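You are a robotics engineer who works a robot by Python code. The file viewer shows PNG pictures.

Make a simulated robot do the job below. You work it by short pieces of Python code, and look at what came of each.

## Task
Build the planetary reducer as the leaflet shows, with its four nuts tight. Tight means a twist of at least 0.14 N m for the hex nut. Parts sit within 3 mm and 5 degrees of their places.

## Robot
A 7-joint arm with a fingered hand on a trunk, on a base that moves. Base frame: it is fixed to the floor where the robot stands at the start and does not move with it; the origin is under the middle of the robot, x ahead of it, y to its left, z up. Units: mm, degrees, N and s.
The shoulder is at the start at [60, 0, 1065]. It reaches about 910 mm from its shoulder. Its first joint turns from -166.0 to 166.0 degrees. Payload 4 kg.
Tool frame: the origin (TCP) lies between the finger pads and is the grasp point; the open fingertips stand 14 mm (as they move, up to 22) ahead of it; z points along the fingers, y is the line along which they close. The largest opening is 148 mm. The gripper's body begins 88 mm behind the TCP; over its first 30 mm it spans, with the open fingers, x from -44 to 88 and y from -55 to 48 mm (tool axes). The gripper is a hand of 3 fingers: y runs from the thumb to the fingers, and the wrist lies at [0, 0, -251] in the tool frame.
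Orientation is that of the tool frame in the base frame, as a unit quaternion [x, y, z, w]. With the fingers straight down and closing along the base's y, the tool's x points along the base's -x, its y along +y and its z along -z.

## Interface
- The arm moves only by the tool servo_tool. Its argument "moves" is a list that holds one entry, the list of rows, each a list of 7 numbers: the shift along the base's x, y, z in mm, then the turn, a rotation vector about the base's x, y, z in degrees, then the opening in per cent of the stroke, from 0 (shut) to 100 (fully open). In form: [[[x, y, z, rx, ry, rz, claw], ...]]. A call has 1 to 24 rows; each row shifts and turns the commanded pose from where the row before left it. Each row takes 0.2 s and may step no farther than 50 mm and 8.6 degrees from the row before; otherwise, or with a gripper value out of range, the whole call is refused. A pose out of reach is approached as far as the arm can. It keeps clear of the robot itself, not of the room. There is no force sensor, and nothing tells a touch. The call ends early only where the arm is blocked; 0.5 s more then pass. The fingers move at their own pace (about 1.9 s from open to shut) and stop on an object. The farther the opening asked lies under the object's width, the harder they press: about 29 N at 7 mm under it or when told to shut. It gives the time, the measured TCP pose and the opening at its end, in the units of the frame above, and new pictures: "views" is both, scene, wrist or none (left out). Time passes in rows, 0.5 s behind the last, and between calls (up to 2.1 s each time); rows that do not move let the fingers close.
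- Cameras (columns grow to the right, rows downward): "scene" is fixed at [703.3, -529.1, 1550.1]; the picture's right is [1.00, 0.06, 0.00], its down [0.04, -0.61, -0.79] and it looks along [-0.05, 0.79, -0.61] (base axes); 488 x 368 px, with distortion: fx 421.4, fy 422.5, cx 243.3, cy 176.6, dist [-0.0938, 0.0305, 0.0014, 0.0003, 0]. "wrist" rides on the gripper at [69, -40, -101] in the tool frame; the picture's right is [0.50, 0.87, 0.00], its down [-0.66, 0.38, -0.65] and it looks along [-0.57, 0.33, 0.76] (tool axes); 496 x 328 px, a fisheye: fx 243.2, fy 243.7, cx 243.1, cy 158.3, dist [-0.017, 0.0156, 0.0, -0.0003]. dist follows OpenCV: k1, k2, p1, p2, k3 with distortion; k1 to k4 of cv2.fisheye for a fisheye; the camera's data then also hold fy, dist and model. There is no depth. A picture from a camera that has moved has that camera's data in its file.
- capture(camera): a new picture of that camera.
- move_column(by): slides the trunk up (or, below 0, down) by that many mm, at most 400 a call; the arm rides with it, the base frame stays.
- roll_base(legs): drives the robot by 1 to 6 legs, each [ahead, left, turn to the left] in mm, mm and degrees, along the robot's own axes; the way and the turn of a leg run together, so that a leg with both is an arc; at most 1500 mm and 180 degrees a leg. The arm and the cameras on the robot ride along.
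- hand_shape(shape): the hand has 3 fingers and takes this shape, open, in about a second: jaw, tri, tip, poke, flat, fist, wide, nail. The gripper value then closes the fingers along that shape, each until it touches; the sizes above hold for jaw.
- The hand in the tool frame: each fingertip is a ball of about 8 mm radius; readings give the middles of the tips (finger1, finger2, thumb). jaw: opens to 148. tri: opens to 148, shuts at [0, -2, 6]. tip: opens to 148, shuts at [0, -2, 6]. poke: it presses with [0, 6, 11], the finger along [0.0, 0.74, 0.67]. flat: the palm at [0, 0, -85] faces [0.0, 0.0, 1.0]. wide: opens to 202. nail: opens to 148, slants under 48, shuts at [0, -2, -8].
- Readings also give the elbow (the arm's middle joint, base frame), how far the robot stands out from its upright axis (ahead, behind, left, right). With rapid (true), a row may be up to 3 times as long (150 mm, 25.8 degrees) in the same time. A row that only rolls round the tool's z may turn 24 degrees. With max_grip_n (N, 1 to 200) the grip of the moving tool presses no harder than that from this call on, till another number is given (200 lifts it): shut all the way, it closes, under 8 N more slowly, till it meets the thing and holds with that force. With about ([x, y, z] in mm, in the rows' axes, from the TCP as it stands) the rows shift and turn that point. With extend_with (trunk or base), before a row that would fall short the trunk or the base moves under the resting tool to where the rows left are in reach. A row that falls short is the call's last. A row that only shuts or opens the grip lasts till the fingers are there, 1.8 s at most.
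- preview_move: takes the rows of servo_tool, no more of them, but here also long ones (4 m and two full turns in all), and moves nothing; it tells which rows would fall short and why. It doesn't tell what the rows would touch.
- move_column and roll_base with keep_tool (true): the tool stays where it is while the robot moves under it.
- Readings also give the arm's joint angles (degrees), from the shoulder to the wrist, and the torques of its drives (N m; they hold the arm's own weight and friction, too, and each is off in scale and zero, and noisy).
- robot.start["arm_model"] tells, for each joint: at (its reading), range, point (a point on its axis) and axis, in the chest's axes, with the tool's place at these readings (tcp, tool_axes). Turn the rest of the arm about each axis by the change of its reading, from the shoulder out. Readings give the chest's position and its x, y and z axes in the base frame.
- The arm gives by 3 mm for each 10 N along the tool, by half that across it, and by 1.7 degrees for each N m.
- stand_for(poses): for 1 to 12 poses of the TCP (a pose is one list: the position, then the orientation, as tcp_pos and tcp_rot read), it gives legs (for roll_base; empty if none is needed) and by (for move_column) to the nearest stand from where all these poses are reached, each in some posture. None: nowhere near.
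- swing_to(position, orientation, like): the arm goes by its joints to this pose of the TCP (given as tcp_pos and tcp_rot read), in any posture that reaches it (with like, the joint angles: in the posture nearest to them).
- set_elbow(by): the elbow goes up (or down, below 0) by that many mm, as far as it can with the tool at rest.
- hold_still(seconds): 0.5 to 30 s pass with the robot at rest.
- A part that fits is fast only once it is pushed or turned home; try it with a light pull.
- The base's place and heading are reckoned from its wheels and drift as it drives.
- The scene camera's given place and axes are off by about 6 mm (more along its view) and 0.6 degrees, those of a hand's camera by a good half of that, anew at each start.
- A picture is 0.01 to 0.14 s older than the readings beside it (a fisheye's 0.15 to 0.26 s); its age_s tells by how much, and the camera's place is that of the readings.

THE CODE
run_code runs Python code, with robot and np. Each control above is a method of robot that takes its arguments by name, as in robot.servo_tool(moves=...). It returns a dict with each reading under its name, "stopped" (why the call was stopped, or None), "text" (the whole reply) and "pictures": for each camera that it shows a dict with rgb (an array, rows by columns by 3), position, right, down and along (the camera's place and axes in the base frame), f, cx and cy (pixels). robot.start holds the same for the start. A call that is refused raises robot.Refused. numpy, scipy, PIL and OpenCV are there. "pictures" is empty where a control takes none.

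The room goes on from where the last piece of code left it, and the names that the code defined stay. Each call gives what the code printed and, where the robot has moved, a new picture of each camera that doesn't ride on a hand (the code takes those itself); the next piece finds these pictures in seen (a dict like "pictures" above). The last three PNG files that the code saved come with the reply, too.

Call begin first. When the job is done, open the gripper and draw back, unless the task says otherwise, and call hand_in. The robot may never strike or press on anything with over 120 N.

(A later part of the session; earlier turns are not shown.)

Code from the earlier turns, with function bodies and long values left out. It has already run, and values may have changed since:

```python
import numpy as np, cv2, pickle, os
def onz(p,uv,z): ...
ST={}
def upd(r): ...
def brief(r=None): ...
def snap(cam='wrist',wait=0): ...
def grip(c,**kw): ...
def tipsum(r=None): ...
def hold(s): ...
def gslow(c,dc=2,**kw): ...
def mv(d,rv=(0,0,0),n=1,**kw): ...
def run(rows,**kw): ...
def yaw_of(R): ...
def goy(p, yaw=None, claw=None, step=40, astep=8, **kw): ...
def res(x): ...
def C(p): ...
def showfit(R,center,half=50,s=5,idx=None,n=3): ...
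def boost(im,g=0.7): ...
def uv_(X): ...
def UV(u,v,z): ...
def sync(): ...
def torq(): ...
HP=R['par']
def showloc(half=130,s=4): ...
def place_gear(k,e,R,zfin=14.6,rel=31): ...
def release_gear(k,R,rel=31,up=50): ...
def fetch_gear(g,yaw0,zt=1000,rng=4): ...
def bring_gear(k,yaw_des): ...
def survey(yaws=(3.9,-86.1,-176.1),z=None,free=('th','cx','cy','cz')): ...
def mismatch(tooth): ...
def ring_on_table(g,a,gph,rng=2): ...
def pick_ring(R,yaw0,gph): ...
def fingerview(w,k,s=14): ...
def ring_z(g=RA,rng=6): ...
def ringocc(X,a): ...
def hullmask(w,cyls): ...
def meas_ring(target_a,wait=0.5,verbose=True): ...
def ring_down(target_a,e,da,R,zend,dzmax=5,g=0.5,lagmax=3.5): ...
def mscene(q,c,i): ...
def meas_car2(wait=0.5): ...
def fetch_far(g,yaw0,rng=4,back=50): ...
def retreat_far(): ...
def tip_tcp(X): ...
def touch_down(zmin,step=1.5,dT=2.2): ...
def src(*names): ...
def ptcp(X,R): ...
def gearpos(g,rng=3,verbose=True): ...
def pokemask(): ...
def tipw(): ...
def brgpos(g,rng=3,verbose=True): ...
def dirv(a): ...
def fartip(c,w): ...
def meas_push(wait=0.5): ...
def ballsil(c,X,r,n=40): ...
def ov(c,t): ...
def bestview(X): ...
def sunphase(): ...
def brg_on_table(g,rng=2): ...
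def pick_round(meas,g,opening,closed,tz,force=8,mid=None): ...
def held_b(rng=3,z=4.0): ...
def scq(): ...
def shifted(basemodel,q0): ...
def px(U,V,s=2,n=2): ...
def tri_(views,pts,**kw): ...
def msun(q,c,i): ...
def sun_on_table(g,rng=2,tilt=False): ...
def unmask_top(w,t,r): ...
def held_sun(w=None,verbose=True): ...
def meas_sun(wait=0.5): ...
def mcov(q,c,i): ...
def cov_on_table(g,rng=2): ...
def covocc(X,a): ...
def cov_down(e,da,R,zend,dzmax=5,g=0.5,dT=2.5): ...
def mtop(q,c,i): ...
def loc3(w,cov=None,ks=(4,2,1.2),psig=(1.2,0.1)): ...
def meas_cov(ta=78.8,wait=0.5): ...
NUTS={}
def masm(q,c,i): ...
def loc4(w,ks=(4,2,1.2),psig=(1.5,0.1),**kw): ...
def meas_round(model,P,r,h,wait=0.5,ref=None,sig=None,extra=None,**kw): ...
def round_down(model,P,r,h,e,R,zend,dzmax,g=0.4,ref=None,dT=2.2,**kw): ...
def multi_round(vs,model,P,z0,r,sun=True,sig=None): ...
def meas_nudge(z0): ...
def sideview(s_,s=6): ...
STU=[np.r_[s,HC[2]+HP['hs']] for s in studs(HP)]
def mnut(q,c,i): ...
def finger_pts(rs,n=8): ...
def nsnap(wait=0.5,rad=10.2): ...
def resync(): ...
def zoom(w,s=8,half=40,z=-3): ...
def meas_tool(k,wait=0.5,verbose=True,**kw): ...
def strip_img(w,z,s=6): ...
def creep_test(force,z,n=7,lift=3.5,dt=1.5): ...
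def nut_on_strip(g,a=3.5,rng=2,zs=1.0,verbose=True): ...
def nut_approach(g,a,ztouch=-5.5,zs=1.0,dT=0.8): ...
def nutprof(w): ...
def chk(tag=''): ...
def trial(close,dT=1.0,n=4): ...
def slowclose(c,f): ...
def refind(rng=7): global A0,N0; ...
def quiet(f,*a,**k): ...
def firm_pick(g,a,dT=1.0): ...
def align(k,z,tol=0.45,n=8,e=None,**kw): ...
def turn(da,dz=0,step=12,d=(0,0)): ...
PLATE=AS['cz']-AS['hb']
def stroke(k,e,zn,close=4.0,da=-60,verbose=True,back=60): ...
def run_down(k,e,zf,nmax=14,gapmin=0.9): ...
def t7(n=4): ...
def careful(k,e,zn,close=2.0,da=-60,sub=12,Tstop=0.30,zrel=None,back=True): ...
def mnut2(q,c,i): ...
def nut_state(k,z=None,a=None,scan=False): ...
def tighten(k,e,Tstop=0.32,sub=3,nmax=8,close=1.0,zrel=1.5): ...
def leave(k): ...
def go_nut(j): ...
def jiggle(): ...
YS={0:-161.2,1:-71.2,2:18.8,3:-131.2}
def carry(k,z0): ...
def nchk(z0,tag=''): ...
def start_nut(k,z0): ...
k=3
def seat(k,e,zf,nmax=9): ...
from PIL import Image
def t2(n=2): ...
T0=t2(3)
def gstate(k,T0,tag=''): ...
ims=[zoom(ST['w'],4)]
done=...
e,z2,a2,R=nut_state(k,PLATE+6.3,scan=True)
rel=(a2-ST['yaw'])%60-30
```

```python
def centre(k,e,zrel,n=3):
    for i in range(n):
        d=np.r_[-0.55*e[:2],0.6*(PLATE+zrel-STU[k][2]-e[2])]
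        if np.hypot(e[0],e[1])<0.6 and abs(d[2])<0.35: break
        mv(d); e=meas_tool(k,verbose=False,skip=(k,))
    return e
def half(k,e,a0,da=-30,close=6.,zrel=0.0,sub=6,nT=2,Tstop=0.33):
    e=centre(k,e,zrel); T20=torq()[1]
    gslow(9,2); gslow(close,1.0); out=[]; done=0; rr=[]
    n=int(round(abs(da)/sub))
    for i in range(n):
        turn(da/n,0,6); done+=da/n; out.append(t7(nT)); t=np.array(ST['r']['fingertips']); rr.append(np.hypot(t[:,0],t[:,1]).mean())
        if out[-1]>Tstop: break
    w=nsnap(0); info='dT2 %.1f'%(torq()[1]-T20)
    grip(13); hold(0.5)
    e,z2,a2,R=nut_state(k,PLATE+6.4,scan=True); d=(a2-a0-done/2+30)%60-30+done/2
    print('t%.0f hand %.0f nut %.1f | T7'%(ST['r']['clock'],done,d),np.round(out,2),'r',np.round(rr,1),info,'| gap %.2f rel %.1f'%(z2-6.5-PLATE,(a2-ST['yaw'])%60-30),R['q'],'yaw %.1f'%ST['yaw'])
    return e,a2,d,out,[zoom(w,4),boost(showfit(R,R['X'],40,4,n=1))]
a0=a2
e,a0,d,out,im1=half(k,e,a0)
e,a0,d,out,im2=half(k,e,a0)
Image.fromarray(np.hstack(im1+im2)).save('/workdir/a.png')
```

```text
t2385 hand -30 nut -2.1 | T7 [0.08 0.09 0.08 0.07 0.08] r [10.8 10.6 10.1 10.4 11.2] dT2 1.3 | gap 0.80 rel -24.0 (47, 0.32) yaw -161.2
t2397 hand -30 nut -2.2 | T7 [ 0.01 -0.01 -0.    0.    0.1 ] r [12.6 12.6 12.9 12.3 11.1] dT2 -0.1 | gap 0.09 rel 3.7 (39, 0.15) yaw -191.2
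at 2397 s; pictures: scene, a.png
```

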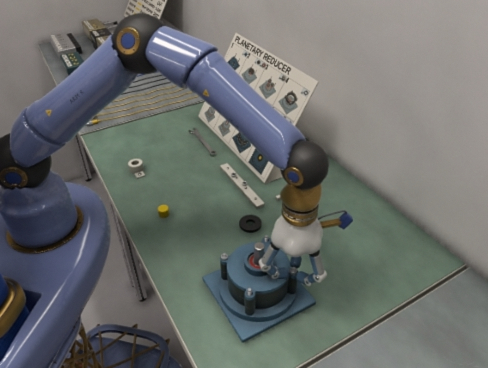

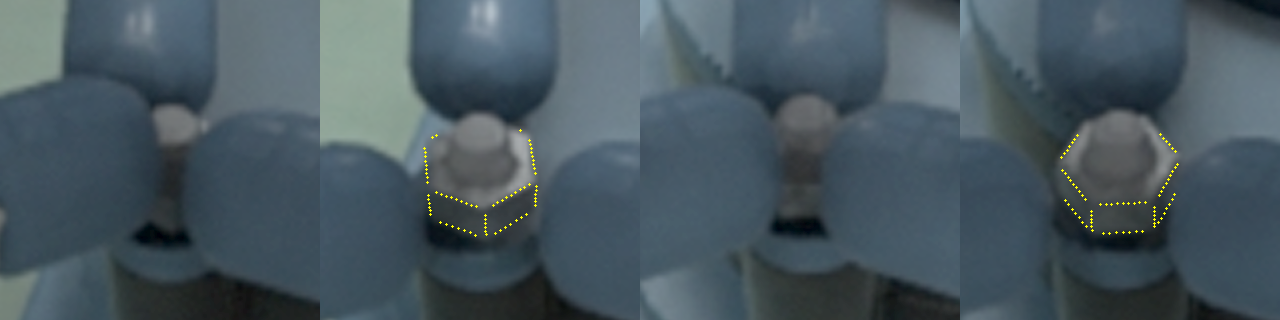

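```python
e=centre(k,e,1.5); turn(60,0,20); NUTS[3]=PLATE+6.5; leave(3); brief()
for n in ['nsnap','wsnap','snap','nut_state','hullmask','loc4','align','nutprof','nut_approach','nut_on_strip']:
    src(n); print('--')
# free-air calibration of the nail shape
for c in (13,9,7,6,5,4,2,0):
    gslow(c,1.0); hold(0.5); print(c,tipsum())
grip(13)
```

```text
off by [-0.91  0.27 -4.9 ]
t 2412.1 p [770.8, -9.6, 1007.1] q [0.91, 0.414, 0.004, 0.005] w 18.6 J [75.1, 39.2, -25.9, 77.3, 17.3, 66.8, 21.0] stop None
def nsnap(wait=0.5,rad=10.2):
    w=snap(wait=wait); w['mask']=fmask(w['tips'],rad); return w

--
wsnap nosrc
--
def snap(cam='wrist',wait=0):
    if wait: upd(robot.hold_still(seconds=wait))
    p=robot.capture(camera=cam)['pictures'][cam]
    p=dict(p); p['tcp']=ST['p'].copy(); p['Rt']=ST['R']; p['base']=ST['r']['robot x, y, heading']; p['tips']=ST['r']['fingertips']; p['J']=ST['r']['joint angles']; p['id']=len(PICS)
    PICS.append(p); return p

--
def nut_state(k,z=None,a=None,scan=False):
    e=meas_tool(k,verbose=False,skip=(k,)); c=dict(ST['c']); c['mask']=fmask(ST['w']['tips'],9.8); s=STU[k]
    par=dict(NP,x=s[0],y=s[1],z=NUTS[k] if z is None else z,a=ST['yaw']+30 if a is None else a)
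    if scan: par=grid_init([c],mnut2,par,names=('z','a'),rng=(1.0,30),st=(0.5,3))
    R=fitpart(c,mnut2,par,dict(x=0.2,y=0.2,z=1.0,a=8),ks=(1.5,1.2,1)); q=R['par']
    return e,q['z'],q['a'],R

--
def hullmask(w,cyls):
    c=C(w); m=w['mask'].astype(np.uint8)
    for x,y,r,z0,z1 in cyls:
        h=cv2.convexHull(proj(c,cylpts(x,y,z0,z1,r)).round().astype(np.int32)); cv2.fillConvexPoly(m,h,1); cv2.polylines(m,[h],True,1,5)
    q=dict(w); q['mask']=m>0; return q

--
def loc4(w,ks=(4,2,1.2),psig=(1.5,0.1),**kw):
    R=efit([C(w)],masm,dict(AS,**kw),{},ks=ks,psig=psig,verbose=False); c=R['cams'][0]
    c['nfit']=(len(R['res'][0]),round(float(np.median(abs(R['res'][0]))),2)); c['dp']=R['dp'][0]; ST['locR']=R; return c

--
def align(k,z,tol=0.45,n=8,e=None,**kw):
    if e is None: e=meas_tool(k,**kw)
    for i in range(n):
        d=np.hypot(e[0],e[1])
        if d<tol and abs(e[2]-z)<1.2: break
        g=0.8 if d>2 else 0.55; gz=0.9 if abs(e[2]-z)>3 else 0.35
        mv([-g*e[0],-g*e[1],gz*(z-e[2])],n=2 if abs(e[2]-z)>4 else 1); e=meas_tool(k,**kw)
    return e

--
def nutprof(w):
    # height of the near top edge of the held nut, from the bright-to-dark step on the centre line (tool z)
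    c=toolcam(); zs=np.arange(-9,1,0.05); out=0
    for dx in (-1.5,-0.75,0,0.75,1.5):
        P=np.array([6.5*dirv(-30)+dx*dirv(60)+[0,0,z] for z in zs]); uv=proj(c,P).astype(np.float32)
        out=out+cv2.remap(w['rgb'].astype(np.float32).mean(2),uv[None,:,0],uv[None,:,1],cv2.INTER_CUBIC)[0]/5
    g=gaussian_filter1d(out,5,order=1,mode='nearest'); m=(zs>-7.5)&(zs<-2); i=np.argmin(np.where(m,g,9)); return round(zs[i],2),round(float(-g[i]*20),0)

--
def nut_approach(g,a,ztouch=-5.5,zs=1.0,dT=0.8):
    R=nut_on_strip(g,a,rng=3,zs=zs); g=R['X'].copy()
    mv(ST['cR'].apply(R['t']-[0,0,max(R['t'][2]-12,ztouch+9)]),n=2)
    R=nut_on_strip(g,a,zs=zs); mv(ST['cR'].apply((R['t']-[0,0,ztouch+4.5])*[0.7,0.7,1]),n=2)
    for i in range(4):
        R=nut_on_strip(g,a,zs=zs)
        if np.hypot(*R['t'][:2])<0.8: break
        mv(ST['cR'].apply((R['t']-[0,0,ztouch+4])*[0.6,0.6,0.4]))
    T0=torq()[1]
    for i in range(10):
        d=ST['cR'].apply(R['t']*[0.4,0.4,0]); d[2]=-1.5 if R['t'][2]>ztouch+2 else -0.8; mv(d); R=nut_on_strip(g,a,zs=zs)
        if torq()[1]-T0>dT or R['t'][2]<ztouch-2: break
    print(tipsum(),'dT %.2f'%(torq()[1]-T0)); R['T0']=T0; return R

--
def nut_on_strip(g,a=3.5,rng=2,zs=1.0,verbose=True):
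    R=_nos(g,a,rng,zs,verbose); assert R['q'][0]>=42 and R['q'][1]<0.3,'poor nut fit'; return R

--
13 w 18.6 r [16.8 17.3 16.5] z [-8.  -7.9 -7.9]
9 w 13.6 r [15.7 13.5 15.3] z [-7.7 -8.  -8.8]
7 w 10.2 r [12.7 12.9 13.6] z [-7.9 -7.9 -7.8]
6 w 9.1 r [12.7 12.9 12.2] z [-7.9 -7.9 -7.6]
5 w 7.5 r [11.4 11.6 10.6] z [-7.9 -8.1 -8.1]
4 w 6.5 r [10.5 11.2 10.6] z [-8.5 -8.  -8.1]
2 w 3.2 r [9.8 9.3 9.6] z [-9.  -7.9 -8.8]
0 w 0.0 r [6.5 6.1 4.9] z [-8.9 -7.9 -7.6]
at 2423 s; pictures: scene
```

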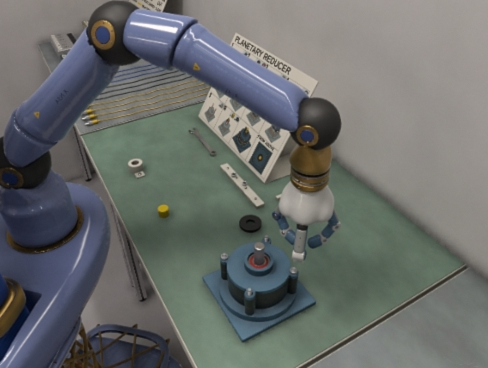

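```python
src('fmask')
goy(np.r_[ST['cp'][:2],1040],step=15)
upd(robot.hand_shape(shape='tri')); ST['claw']=100; hold(1.0)
grip(20); hold(1.0)
for c in (16,13,9,6,2):
    gslow(c,1.5); hold(0.5); print(c,tipsum(),np.round(np.array(ST['r']['fingertips'])[:,:2].mean(0),1))
grip(15); hold(0.5); print(tipsum())
goy(np.r_[(STU[3]+dirv(HP['ha']+270)*4)[:2],1000],step=12); goy(STU[3]+[0,0,28],step=10)
e=meas_tool(3,skip=(3,))
Image.fromarray(zoom(ST['w'],5)).save('/workdir/a.png')
```

```text
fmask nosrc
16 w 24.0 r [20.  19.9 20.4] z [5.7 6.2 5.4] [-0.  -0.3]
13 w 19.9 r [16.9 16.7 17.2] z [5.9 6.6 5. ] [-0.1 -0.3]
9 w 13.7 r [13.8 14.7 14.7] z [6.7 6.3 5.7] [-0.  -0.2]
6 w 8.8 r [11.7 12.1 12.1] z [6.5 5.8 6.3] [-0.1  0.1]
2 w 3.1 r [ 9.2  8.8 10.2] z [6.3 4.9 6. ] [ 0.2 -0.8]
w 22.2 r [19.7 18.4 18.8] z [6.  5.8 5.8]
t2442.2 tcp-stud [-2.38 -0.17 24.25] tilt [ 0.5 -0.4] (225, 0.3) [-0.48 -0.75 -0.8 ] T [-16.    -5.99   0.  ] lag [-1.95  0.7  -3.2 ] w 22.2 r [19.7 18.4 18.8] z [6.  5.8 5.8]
at 2442 s; pictures: scene, a.png
```

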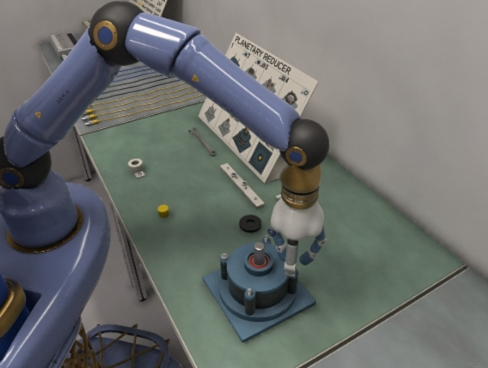

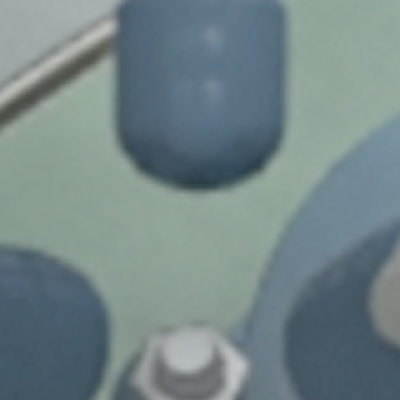

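```python
k=3
e=align(k,10,skip=(k,),verbose=False); print(e); T0=t2(3)
for i in range(7):
    zr=e[2]+STU[k][2]-PLATE
    mv([-0.4*e[0],-0.4*e[1],-min(1.5,max(0.7,0.6*(zr-14.5)))]); e=gstate(k,T0)
    if torq()[1]-T0>1.8 or e[2]+STU[k][2]-PLATE<14.6: break
Image.fromarray(zoom(ST['w'],5)).save('/workdir/a.png')
```

```text
[-0.39  1.35 10.3 ]
 zrel 20.37 [0.8  0.37] dT2 -0.4 T7 0.01 lag [ 1.5  1.6 -4.1] w 22.2 r [19.7 18.4 18.8] z [6.  5.8 5.8] ballbottom [6.4 6.6 6.6]
 zrel 19.28 [-0.18  0.22] dT2 0.1 T7 0.01 lag [-0.7  1.  -3.2] w 22.2 r [19.7 18.4 18.8] z [6.  5.8 5.8] ballbottom [5.3 5.5 5.5]
 zrel 18.11 [-0.06 -0.65] dT2 -0.5 T7 0.01 lag [-1.7  0.8 -3.5] w 22.2 r [19.7 18.4 18.8] z [6.  5.8 5.8] ballbottom [4.1 4.3 4.3]
 zrel 16.53 [-0.06 -0.49] dT2 0.6 T7 -0.01 lag [-0.4  1.8 -3.9] w 22.1 r [19.7 18.4 18.8] z [6.  5.8 5.8] ballbottom [2.5 2.7 2.7]
 zrel 16.02 [-0.56  0.29] dT2 1.7 T7 0.01 lag [-1.   1.1 -2.4] w 23.1 r [19.7 18.7 18.8] z [6.  5.8 5.8] ballbottom [2.  2.2 2.2]
 zrel 15.70 [-0.68 -0.46] dT2 2.5 T7 -0.04 lag [-1.1  0.1 -2. ] w 22.9 r [19.7 18.7 18.8] z [6.  5.8 5.8] ballbottom [1.7 1.9 1.9]
at 2462 s; pictures: scene, a.png
```

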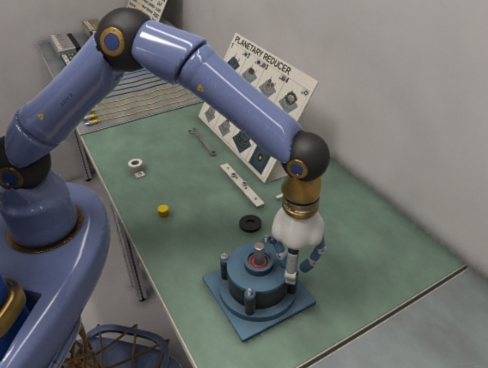

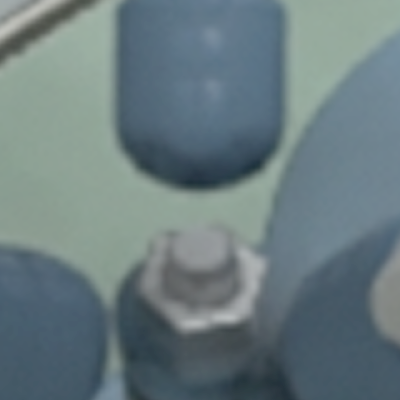

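```python
mv([0.3,0.2,0.8]); gslow(10,1.5); gstate(k,T0,'10'); gslow(6,1.0); gstate(k,T0,'6'); gslow(2,1.0); gstate(k,T0,'2'); ims=[zoom(ST['w'],4)]
done=0; out=[]
for i in range(12):
    turn(-4,0,6); done+=4; out.append(t7(2)); print(done,'T7 %.2f'%out[-1],'dT2 %.1f'%(torq()[1]-T0),'lagz %.1f'%(ST['p']-ST['cp'])[2],'yawlag %.1f'%((yaw_of(ST['R'])-ST['yaw']+180)%360-180),tipsum())
    if i%3==2: ims.append(zoom(nsnap(0),4))
    if out[-1]>0.4: break
grip(15); hold(0.5); print('open',t7(4)); turn(done,0,20)
e,z2,a2,R=nut_state(k,PLATE+6.3,scan=True); rel=(a2-ST['yaw'])%60-30
print('gap %.2f rel %.1f a %.1f'%(z2-6.5-PLATE,rel,a2%60),R['q'],e)
Image.fromarray(np.hstack(ims)).save('/workdir/a.png')
Image.fromarray(boost(showfit(R,R['X'],40,6,n=1))).save('/workdir/b.png')
```

```text
10 zrel 15.87 [ 0.31 -0.79] dT2 2.2 T7 0.02 lag [-0.8 -1.5 -3.4] w 18.1 r [8.5 9.5 8.8] z [2.3 1.8 1.7] ballbottom [5.6 6.1 6.2]
6 zrel 15.88 [ 0.45 -0.8 ] dT2 2.1 T7 0.05 lag [-0.7 -1.5 -3.4] w 17.5 r [8.5 9.5 7.7] z [2.3 1.8 2.5] ballbottom [5.6 6.1 5.4]
2 zrel 15.89 [ 0.48 -0.8 ] dT2 2.3 T7 0.06 lag [-0.7 -1.5 -3.4] w 17.5 r [8.5 9.5 7.7] z [2.3 1.8 2.5] ballbottom [5.6 6.1 5.4]
4 T7 0.11 dT2 2.9 lagz -3.4 yawlag 0.1 w 17.8 r [8.5 9.5 9.3] z [2.3 1.8 2.5]
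8 T7 0.13 dT2 2.5 lagz -3.4 yawlag 0.1 w 17.9 r [10.   9.5  9.3] z [1.3 1.8 2.5]
12 T7 0.10 dT2 1.6 lagz -3.3 yawlag -0.1 w 17.7 r [8.5 9.5 9.3] z [2.4 1.8 2.5]
16 T7 0.03 dT2 1.1 lagz -3.3 yawlag 0.2 w 17.7 r [8.5 9.2 9.3] z [2.4 2.3 2.5]
20 T7 0.12 dT2 0.9 lagz -2.6 yawlag 0.4 w 17.7 r [8.5 9.2 9.3] z [2.4 2.3 2.5]
24 T7 0.11 dT2 2.5 lagz -2.6 yawlag 0.3 w 17.7 r [9.4 8.8 9.3] z [2.2 2.2 2.5]
28 T7 0.08 dT2 1.5 lagz -3.1 yawlag 0.3 w 17.7 r [9.4 9.5 9.3] z [2.2 1.6 2.5]
32 T7 0.06 dT2 1.3 lagz -3.0 yawlag 0.2 w 17.7 r [9.4 9.2 9.3] z [2.2 1.8 2.5]
36 T7 0.05 dT2 1.2 lagz -3.0 yawlag -0.1 w 17.7 r [9.4 9.2 9.3] z [1.3 1.8 2.5]
40 T7 -0.01 dT2 2.2 lagz -3.1 yawlag 0.1 w 17.8 r [9.4 9.3 8.8] z [1.3 2.3 1.6]
44 T7 -0.01 dT2 0.9 lagz -3.1 yawlag -0.2 w 17.8 r [9.2 9.3 8. ] z [1.9 2.3 1.2]
48 T7 0.04 dT2 1.1 lagz -3.2 yawlag 0.2 w 17.7 r [9.  9.8 8. ] z [2.1 2.4 1.2]
open -0.004999999999999999
gap 0.07 rel 18.0 a 36.8 (47, 0.19) [1.18 0.38 4.3 ]
at 2486 s; pictures: scene, a.png, b.png
```

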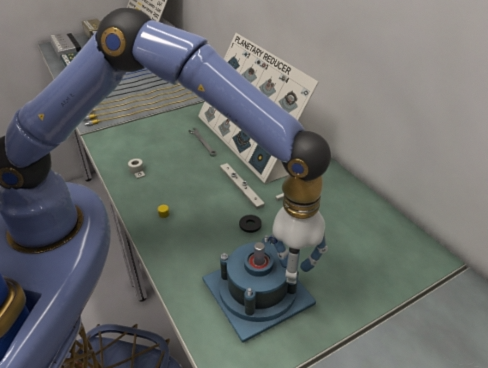

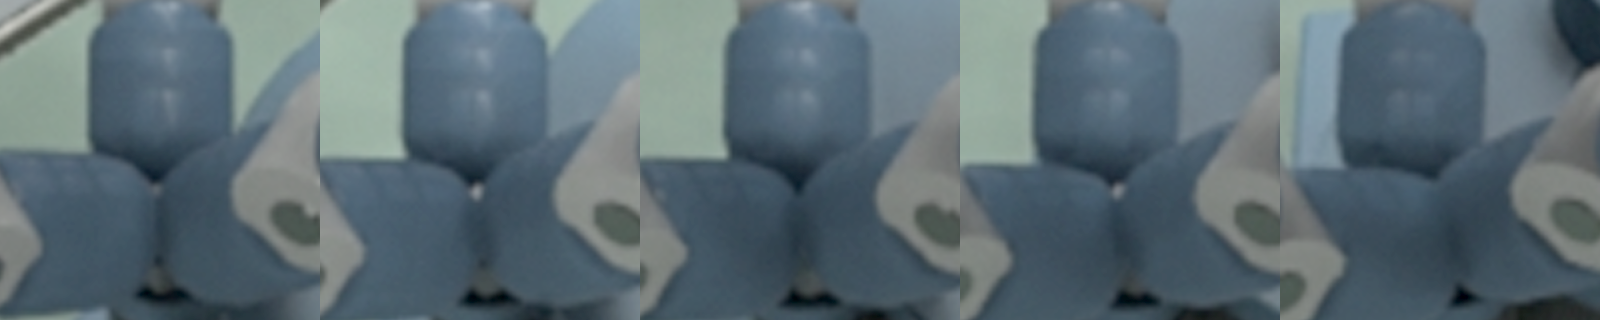

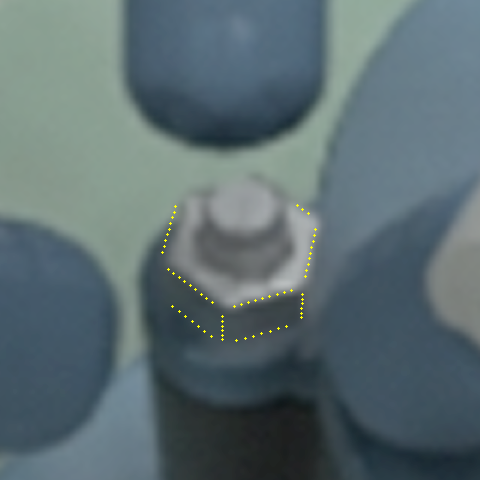

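```python
def tstroke(k,e,a0,da=-45,close=2.,zrel=16.0,sub=9,nT=2,Tstop=0.4,op=15):
    e=centre(k,e,zrel); T20=torq()[1]
    gslow(10,1.5); gslow(close,2.0); out=[t7(nT)]; done=0; rr=[]
    n=int(round(abs(da)/sub))
    for i in range(n):
        turn(da/n,0,9); done+=da/n; out.append(t7(nT))
        if out[-1]>Tstop: break
    w=nsnap(0); info='dT2 %.1f '%(torq()[1]-T20)+tipsum()
    grip(op); hold(0.5); turn(-done,0,20)
    e,z2,a2,R=nut_state(k,PLATE+6.4,scan=True); d=(a2-a0-done/2+30)%60-30+done/2
    print('t%.0f hand %.0f nut %.1f | T7'%(ST['r']['clock'],done,d),np.round(out,2),info,'| gap %.2f rel %.1f'%(z2-6.5-PLATE,(a2-ST['yaw'])%60-30),R['q'])
    return e,a2,d,out,[zoom(w,4),boost(showfit(R,R['X'],40,4,n=1))]
a0=a2; ims=[]
for i in range(3):
    e,a0,d,out,im=tstroke(k,e,a0); ims+=im
Image.fromarray(np.hstack(ims)).save('/workdir/a.png')
```

```text
t2504 hand -45 nut -9.6 | T7 [0.02 0.04 0.03 0.02 0.04 0.06] dT2 0.3 w 15.2 r [9.1 6.8 7.4] z [2.5 2.  1.9] | gap 0.03 rel 8.4 (50, 0.42)
t2526 hand -45 nut -46.5 | T7 [-0.    0.03  0.05  0.06  0.02  0.06] dT2 -0.1 w 10.5 r [7.9 8.6 7.2] z [2.8 4.1 3.3] | gap 0.06 rel 21.9 (59, 0.22)
t2549 hand -45 nut -15.3 | T7 [0.01 0.05 0.02 0.02 0.02 0.04] dT2 -3.3 w 15.2 r [8.4 7.8 8.9] z [1.9 3.6 2. ] | gap 0.40 rel 6.6 (52, 0.29)
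at 2549 s; pictures: scene, a.png
```

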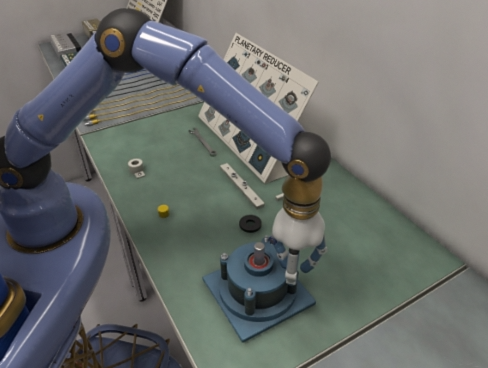

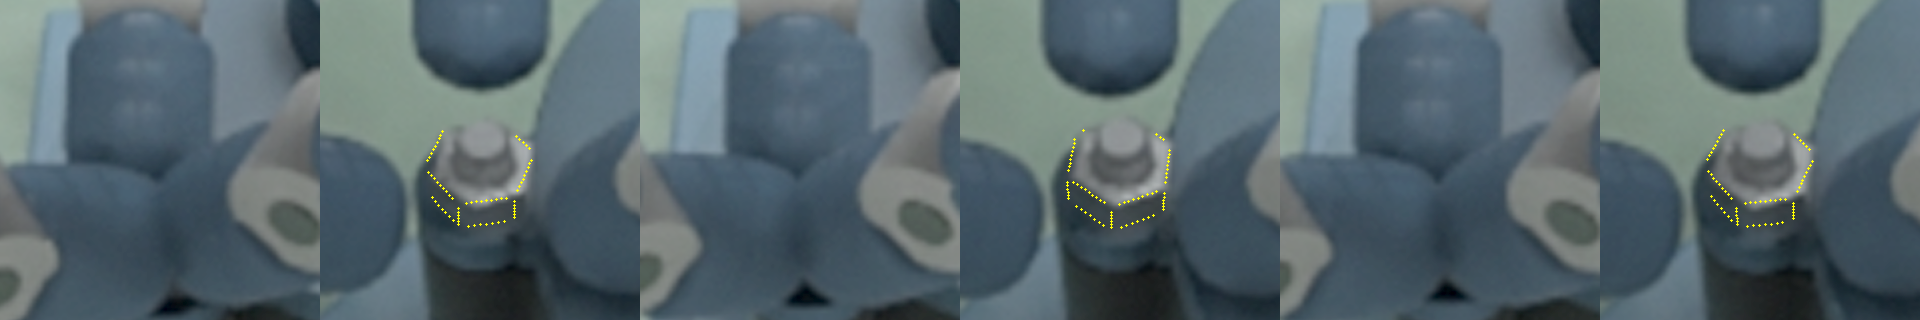

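```python
e=centre(k,e,16.0); T0=t2(2)-1.0
gslow(10,1.5); gslow(2,2.0); gstate(k,T0,'closed')
dn=0
for i in range(6):
    mv([0,0,-1.5],n=2); dn+=1.5; gstate(k,T0,'-%.1f'%dn)
    if torq()[1]-T0>11: break
ims=[zoom(ST['w'],4)]; done=0; out=[]
for i in range(7):
    turn(-5,0,6); done+=5; out.append(t7(2)); print(done,'T7 %.2f'%out[-1],'dT2 %.1f'%(torq()[1]-T0),'lagz %.1f'%(ST['p']-ST['cp'])[2],tipsum())
    if out[-1]>0.35: break
gstate(k,T0,'end'); ims.append(zoom(ST['w'],4))
mv([0,0,dn+1],n=4); grip(15); hold(0.5); print('open',t7(4)); turn(done,0,20)
e,z2,a2,R=nut_state(k,PLATE+6.3,scan=True); rel=(a2-ST['yaw'])%60-30
print('gap %.2f rel %.1f a %.1f'%(z2-6.5-PLATE,rel,a2%60),R['q'],e)
Image.fromarray(np.hstack(ims+[boost(showfit(R,R['X'],40,4,n=1))])).save('/workdir/a.png')
```

```text
closed zrel 16.14 [-0.34  0.22] dT2 0.8 T7 0.00 lag [-0.3 -0.6 -3.9] w 12.3 r [10.   9.8 11. ] z [3.9 4.4 3.5] ballbottom [4.2 3.7 4.6]
-1.5 zrel 16.56 [ 0.19 -0.1 ] dT2 2.1 T7 -0.01 lag [ 0.1 -0.9 -2.3] w 11.3 r [ 8.3  9.4 11. ] z [3.6 4.2 3.5] ballbottom [5.  4.4 5.1]
-3.0 zrel 16.35 [0.46 0.23] dT2 4.3 T7 -0.02 lag [ 1.4  1.  -0. ] w 11.6 r [ 7.8 10.9 11. ] z [3.8 3.8 3.5] ballbottom [4.6 4.6 4.9]
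-4.5 zrel 16.15 [0.45 0.21] dT2 6.8 T7 0.02 lag [1.4 1.1 1.2] w 11.8 r [ 7.8 10.9 11. ] z [3.8 3.8 3.5] ballbottom [4.3 4.3 4.6]
-6.0 zrel 15.93 [0.62 0.18] dT2 8.3 T7 -0.01 lag [0.6 0.9 1.6] w 11.5 r [ 7.8 10.9 11. ] z [3.8 3.8 3.5] ballbottom [4.1 4.1 4.4]
-7.5 zrel 15.89 [0.68 0.21] dT2 9.1 T7 0.00 lag [0.7 0.9 3. ] w 11.6 r [ 7.8  9.1 11. ] z [3.8 3.5 3.5] ballbottom [4.1 4.4 4.4]
-9.0 zrel 15.76 [0.8  0.34] dT2 11.3 T7 -0.02 lag [0.8 0.8 4.3] w 11.9 r [ 7.7  9.1 10.6] z [2.6 3.5 5.1] ballbottom [5.2 4.3 2.7]
5 T7 0.01 dT2 10.0 lagz 4.3 w 11.9 r [ 7.6 10.2 12.5] z [3.  4.4 4.9]
10 T7 0.00 dT2 9.8 lagz 4.3 w 11.8 r [ 7.6  9.5 12.5] z [3.  4.9 4.9]
15 T7 0.03 dT2 9.7 lagz 4.2 w 11.8 r [ 8.4 10.1 12.5] z [3.3 4.3 4.9]
20 T7 0.03 dT2 9.7 lagz 4.2 w 11.8 r [ 8.4 10.1 12.5] z [3.3 4.3 4.9]
25 T7 0.04 dT2 9.8 lagz 4.1 w 11.8 r [ 8.4 10.1 12.5] z [3.3 4.3 4.9]
30 T7 0.05 dT2 9.8 lagz 4.4 w 11.8 r [ 8.2 10.1 12.5] z [3.1 4.3 4.9]
STOPPED stopped in row 1: the arm was blocked; the commanded pose is now the measured one
35 T7 0.06 dT2 0.8 lagz -0.1 w 10.0 r [7.  9.2 8.2] z [3.3 4.1 2.6]
end zrel 15.25 [ 1.72 -1.19] dT2 0.4 T7 0.05 lag [ 0.3  0.  -0.2] w 10.0 r [7.  9.2 8.2] z [3.3 4.1 2.6] ballbottom [3.9 3.1 4.6]
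open 0.0075
gap -0.01 rel 27.2 a 46.0 (49, 0.26) [ 1.62 -1.32 11.73]
at 2584 s; pictures: scene, a.png
```

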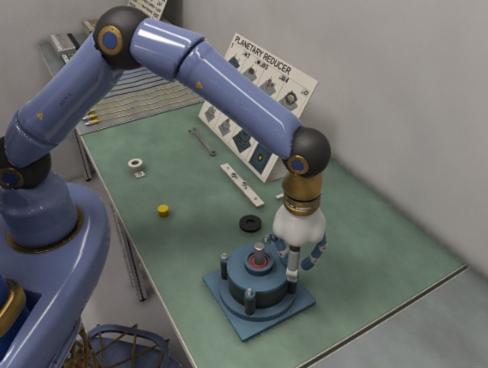

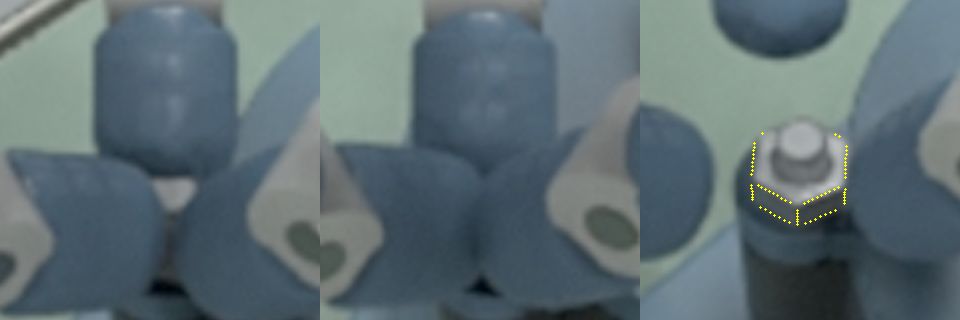

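```python
print(ST['yaw'],yaw_of(ST['R']))
def sstroke(k,e,a0,yaw0,da,close=2.,zrel=16.0,sub=5,nT=2,press=4.5,op=15,Tstop=0.35,home=None):
    home=YS[k] if home is None else home
    if abs(yaw0-ST['yaw'])>0.5: turn(yaw0-ST['yaw'],0,20); e=meas_tool(k,verbose=False,skip=(k,))
    e=centre(k,e,zrel,n=5); T20=torq()[1]; Tz=t7(2)
    gslow(10 if op>14 else 9,1.5); gslow(close,2.0)
    if press: mv([0,0,-press],n=3)
    out=[t7(nT)]; done=0; n=int(round(abs(da)/sub)); s0=tipsum()
    for i in range(n):
        turn(da/n,0,9); done+=da/n; out.append(t7(nT))
        if out[-1]>Tstop: break
    w=nsnap(0); info='dT2 %.1f '%(torq()[1]-T20)+s0+' -> '+tipsum()
    run([[0,0,press/3,0,0,0,c] for c in (close+3,close+7,op)]); ST['claw']=op; hold(0.5); turn(home-ST['yaw'],0,20)
    e,z2,a2,R=nut_state(k,PLATE+6.4,scan=True); d=(a2-a0-done/2+30)%60-30+done/2
    print('t%.0f hand %.0f nut %.1f | Tz %.2f T7'%(ST['r']['clock'],done,d,Tz),np.round(out,2),'| gap %.2f rel %.1f'%(z2-6.5-PLATE,(a2-ST['yaw'])%60-30),R['q'],'\n     ',info)
    return e,a2,d,out,[zoom(w,4),boost(showfit(R,R['X'],40,4,n=1))]
a0=a2; ims=[]
e,a0,d,out,im=sstroke(k,e,a0,-164,-25); ims+=im
e,a0,d,out,im=sstroke(k,e,a0,YS[3],-20); ims+=im
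Image.fromarray(np.hstack(ims)).save('/workdir/a.png')
```

```text
-131.2 -130.9717499905275
t2604 hand -25 nut -21.3 | Tz 0.00 T7 [0.03 0.06 0.06 0.06 0.06 0.06] | gap 0.19 rel 5.9 (62, 0.28) 
      dT2 5.1 w 11.6 r [8.  9.  9.3] z [2.8 3.5 3.8] -> w 10.6 r [9.  8.9 7.4] z [3.4 4.5 2.6]
t2616 hand -20 nut -1.7 | Tz 0.03 T7 [-0.    0.04  0.03  0.06  0.12] | gap 0.26 rel 4.2 (69, 0.29) 
      dT2 6.0 w 14.5 r [ 8.9  9.7 11.7] z [2.7 3.5 5. ] -> w 12.9 r [9.3 9.6 8.6] z [2.6 4.3 3.3]
at 2616 s; pictures: scene, a.png
```

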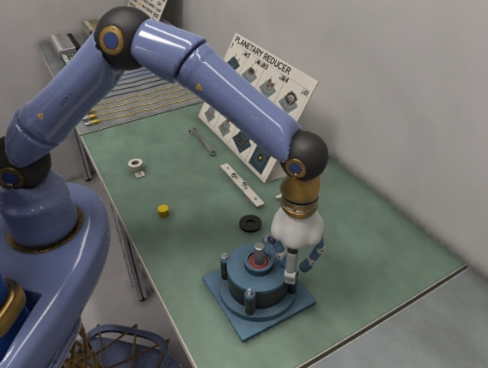

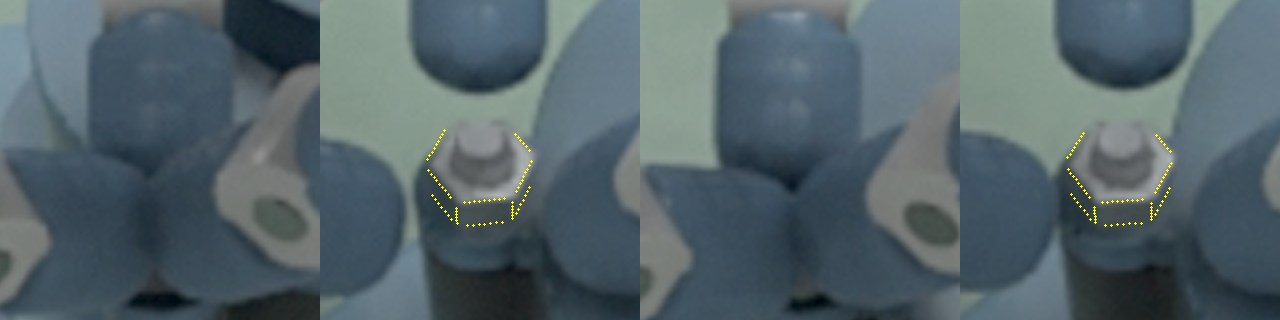

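```python
mv([0,0,14],n=3); mv(dirv(HP['ha']+90*k)*12+[0,0,20],n=3); goy(np.r_[ST['cp'][:2],1040],step=15); sync()
s=snap('scene'); cs=C(s)
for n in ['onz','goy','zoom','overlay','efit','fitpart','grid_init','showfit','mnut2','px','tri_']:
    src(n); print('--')
for uv in [(191,130),(214,154),(136,165),(279,196)]:
    P=onz(cs,np.array(uv,float),851); print(uv,P,uv_(P))
im=s['rgb'][100:240,110:300]; Image.fromarray(cv2.resize(im,None,fx=7,fy=7,interpolation=cv2.INTER_CUBIC)).save('/workdir/a.png')
```

```text
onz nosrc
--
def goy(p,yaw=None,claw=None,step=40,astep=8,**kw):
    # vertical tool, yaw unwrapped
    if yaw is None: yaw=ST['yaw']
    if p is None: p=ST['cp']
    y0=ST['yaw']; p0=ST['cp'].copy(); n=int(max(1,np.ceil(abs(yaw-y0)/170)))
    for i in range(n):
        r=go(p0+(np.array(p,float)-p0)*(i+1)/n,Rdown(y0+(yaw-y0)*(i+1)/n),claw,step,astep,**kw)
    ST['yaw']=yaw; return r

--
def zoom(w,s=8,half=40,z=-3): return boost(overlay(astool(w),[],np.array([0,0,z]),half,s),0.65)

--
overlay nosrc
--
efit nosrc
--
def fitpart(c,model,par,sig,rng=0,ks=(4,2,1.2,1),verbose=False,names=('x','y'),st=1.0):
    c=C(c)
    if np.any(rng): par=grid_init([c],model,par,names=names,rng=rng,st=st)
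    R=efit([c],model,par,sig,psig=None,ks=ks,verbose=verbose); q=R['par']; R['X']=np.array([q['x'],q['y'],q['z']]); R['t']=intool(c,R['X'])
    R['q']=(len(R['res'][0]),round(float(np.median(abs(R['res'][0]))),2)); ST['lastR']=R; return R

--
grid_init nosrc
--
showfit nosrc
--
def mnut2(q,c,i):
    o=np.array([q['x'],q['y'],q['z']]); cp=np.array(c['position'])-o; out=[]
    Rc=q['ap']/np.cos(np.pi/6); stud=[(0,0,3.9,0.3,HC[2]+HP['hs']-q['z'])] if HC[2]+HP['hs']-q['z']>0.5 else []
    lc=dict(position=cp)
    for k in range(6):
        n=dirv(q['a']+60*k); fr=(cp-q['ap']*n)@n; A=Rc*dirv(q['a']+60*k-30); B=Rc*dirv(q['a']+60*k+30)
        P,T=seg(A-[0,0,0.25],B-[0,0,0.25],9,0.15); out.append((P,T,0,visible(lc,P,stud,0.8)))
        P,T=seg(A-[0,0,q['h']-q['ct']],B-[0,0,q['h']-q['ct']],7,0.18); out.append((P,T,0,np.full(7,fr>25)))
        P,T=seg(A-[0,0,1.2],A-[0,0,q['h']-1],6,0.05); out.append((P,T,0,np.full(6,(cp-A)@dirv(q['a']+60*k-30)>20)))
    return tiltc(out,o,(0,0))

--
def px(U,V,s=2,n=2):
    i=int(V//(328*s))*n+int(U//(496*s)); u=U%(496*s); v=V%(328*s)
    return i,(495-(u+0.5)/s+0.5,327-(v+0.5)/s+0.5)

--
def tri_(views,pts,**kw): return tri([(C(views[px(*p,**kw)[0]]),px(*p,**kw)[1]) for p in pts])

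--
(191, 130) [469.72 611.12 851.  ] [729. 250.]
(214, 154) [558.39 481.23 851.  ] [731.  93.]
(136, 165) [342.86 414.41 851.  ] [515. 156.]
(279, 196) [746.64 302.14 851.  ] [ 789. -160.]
at 2621 s; pictures: scene, a.png
```

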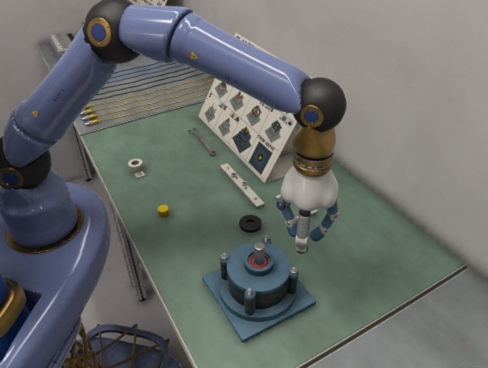

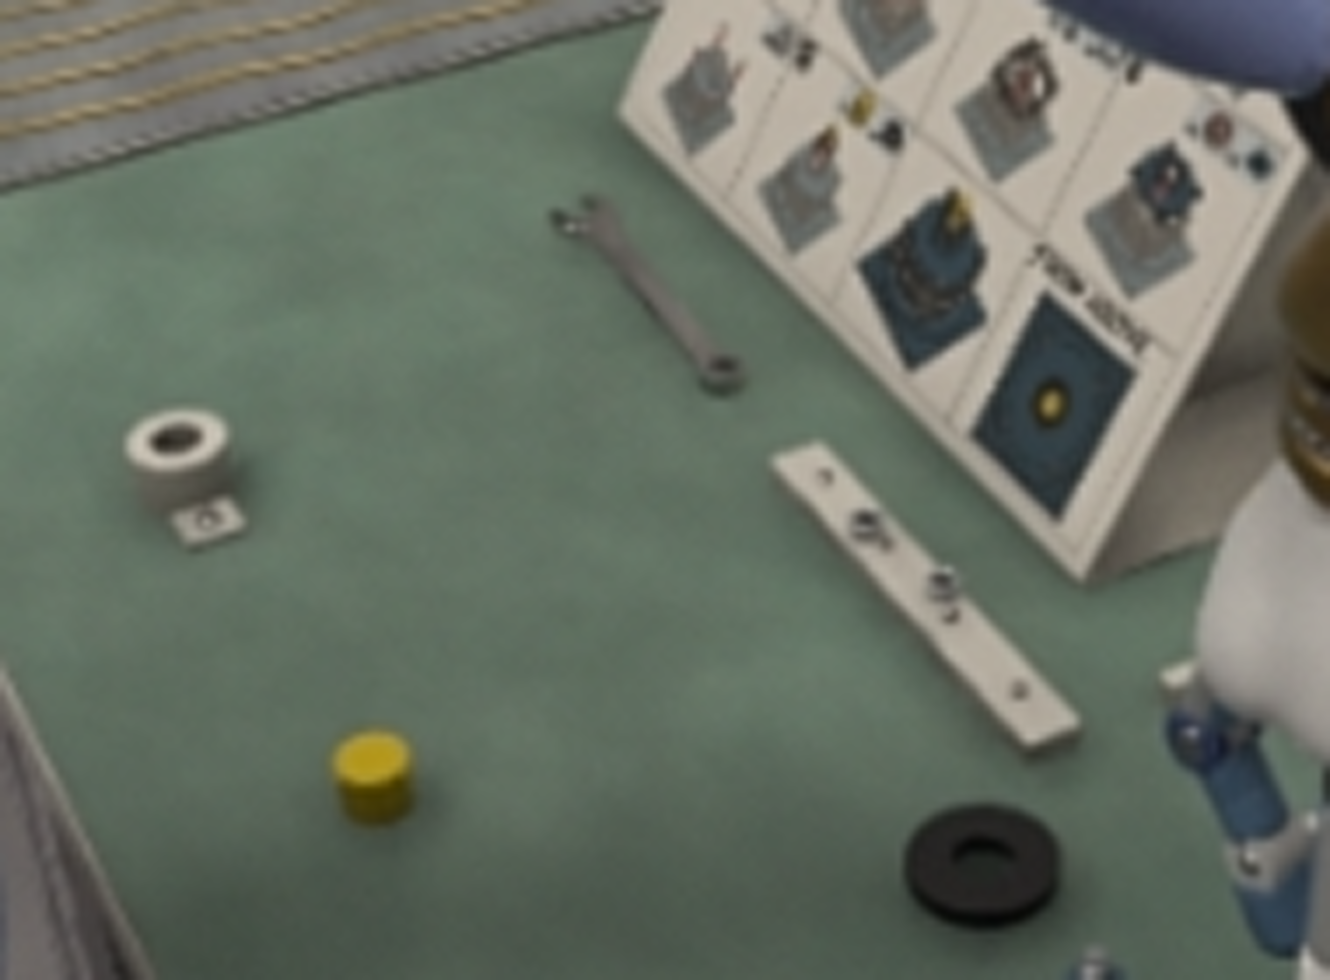

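```python
upd(robot.hand_shape(shape='nail')); ST['claw']=100; hold(1.0); grip(25); hold(1.0)
print(UV(700,170,960))
goy(np.r_[UV(690,-40,0)[:2],1030],-26.5,step=30); goy(UV(695,170,1000),step=30); sync(); brief()
V=[snap(wait=0.5)]
goy(UV(705,120,920),step=20); V.append(snap(wait=0.5)); brief()
goy(UV(705,225,920),step=20); V.append(snap(wait=0.5)); brief()
Image.fromarray(np.vstack([np.hstack([cv2.resize(np.ascontiguousarray(v['rgb'][::-1,::-1]),None,fx=2,fy=2,interpolation=cv2.INTER_CUBIC) for v in vv]) for vv in (V[:2],[V[2],V[2]])])).save('/workdir/a.png')
```

```text
[489.89 528.12 960.  ]
t 2631.9 p [484.6, 526.1, 1000.2] q [0.23, 0.973, -0.002, 0.002] w 36.3 J [24.8, 33.4, 4.8, 84.6, -3.3, 62.3, 0.0] stop None
t 2634.3 p [524.0, 487.7, 919.9] q [0.23, 0.973, -0.001, 0.001] w 36.3 J [30.3, 37.8, 3.7, 92.6, -3.2, 49.8, -6.2] stop None
t 2636.4 p [463.4, 576.9, 920.2] q [0.23, 0.973, -0.001, 0.001] w 36.3 J [19.4, 45.1, 3.8, 78.9, -3.4, 56.2, 4.3] stop None
at 2636 s; pictures: scene, a.png
```

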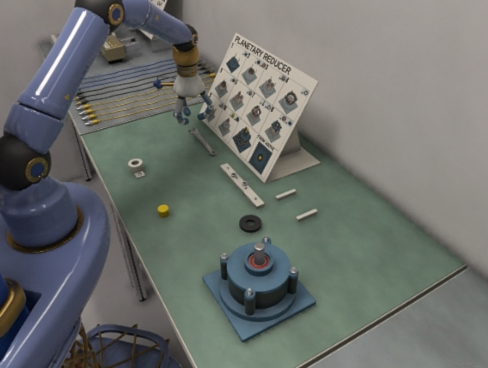

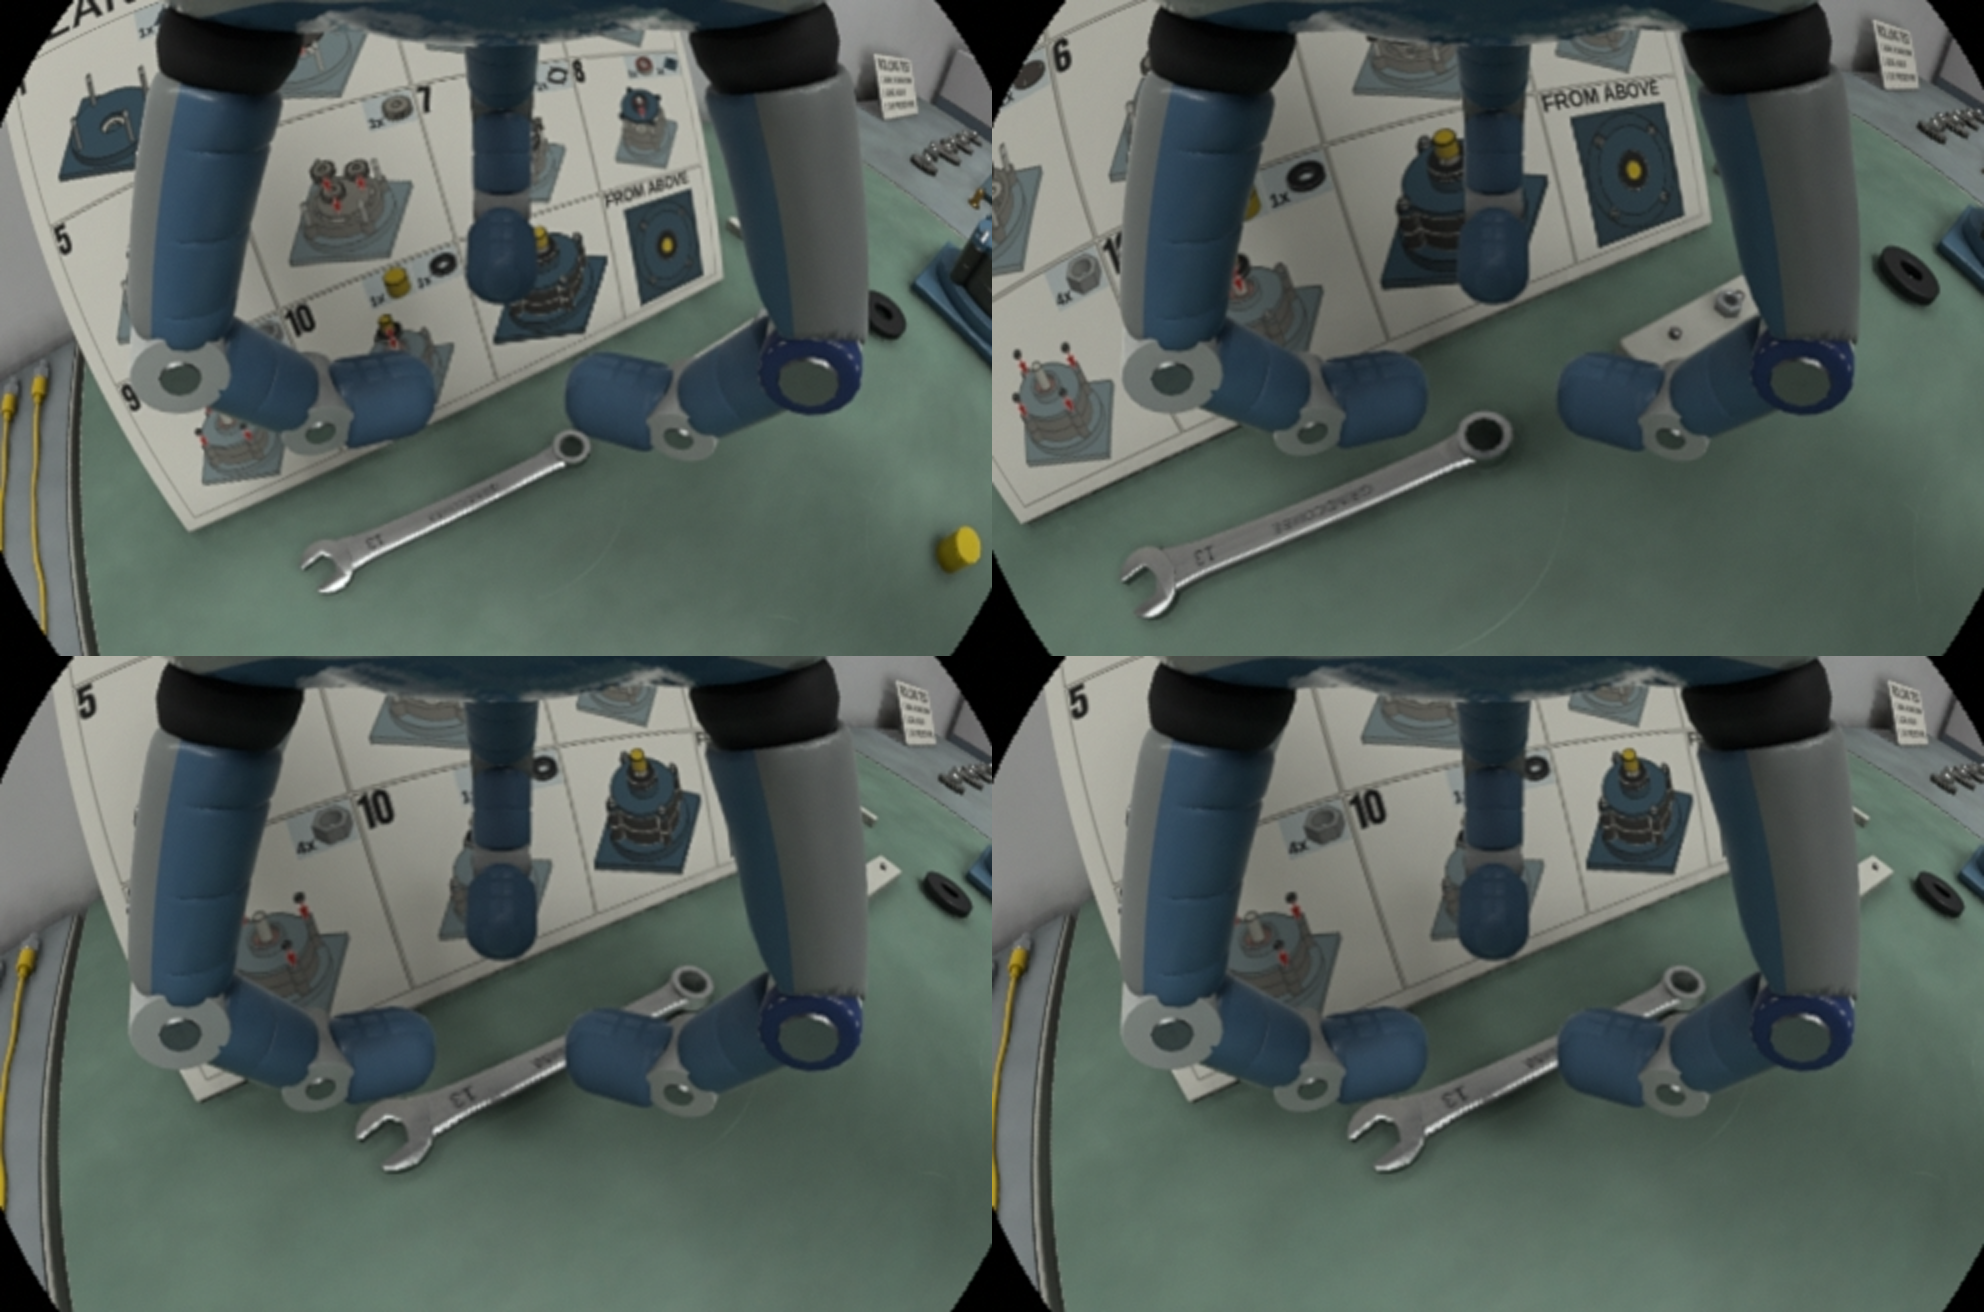

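```python
WV=V
goy(UV(700,200,1000),step=20); grip(16)
g,a=go_nut(1); print(g,a,ST['lastR']['q'],uv_(g))
Image.fromarray(boost(showfit(ST['lastR'],g,50,6,n=1))).save('/workdir/a.png')
```

```text
nut [610.29 377.32 866.45] a 6.6 tool [ 1.19  0.27 20.29] (67, 0.21) T [-15.34  -5.13] lag [0.13 1.01 2.9 ]
[610.29 377.32 866.3 ] 6.637575309974697 (67, 0.21) [717. -22.]
at 2644 s; pictures: scene, a.png
```

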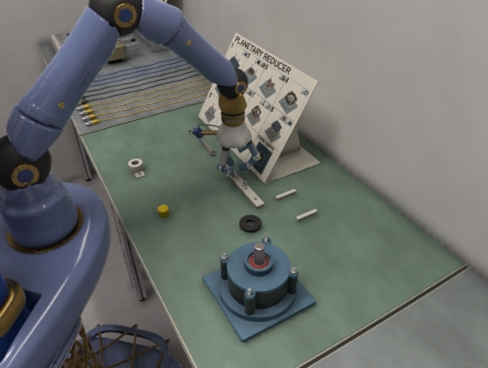

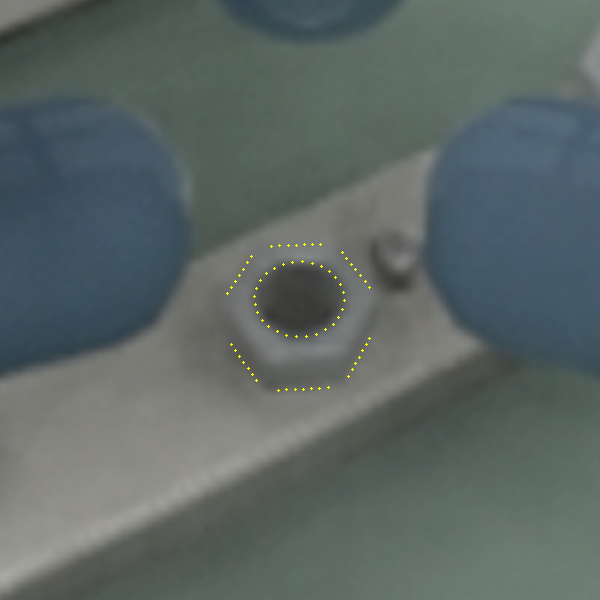

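```python
z0=firm_pick(g,a); nchk(z0,'up')
Image.fromarray(zoom(ST['w'],6)).save('/workdir/a.png')
```

```text
touch [ 0.11 -0.37 -6.18] dT 1.3
 closed w 10.4 r [11.2 11.6 11.2] z [ -8.9 -10.2  -8.8] (np.float64(-6.4), 16.0)
   up 2660.4 w 10.4 r [11.2 11.5 11.2] z [-8.9 -8.9 -8.8] (np.float64(-6.25), 15.0)
at 2660 s; pictures: scene, a.png
```

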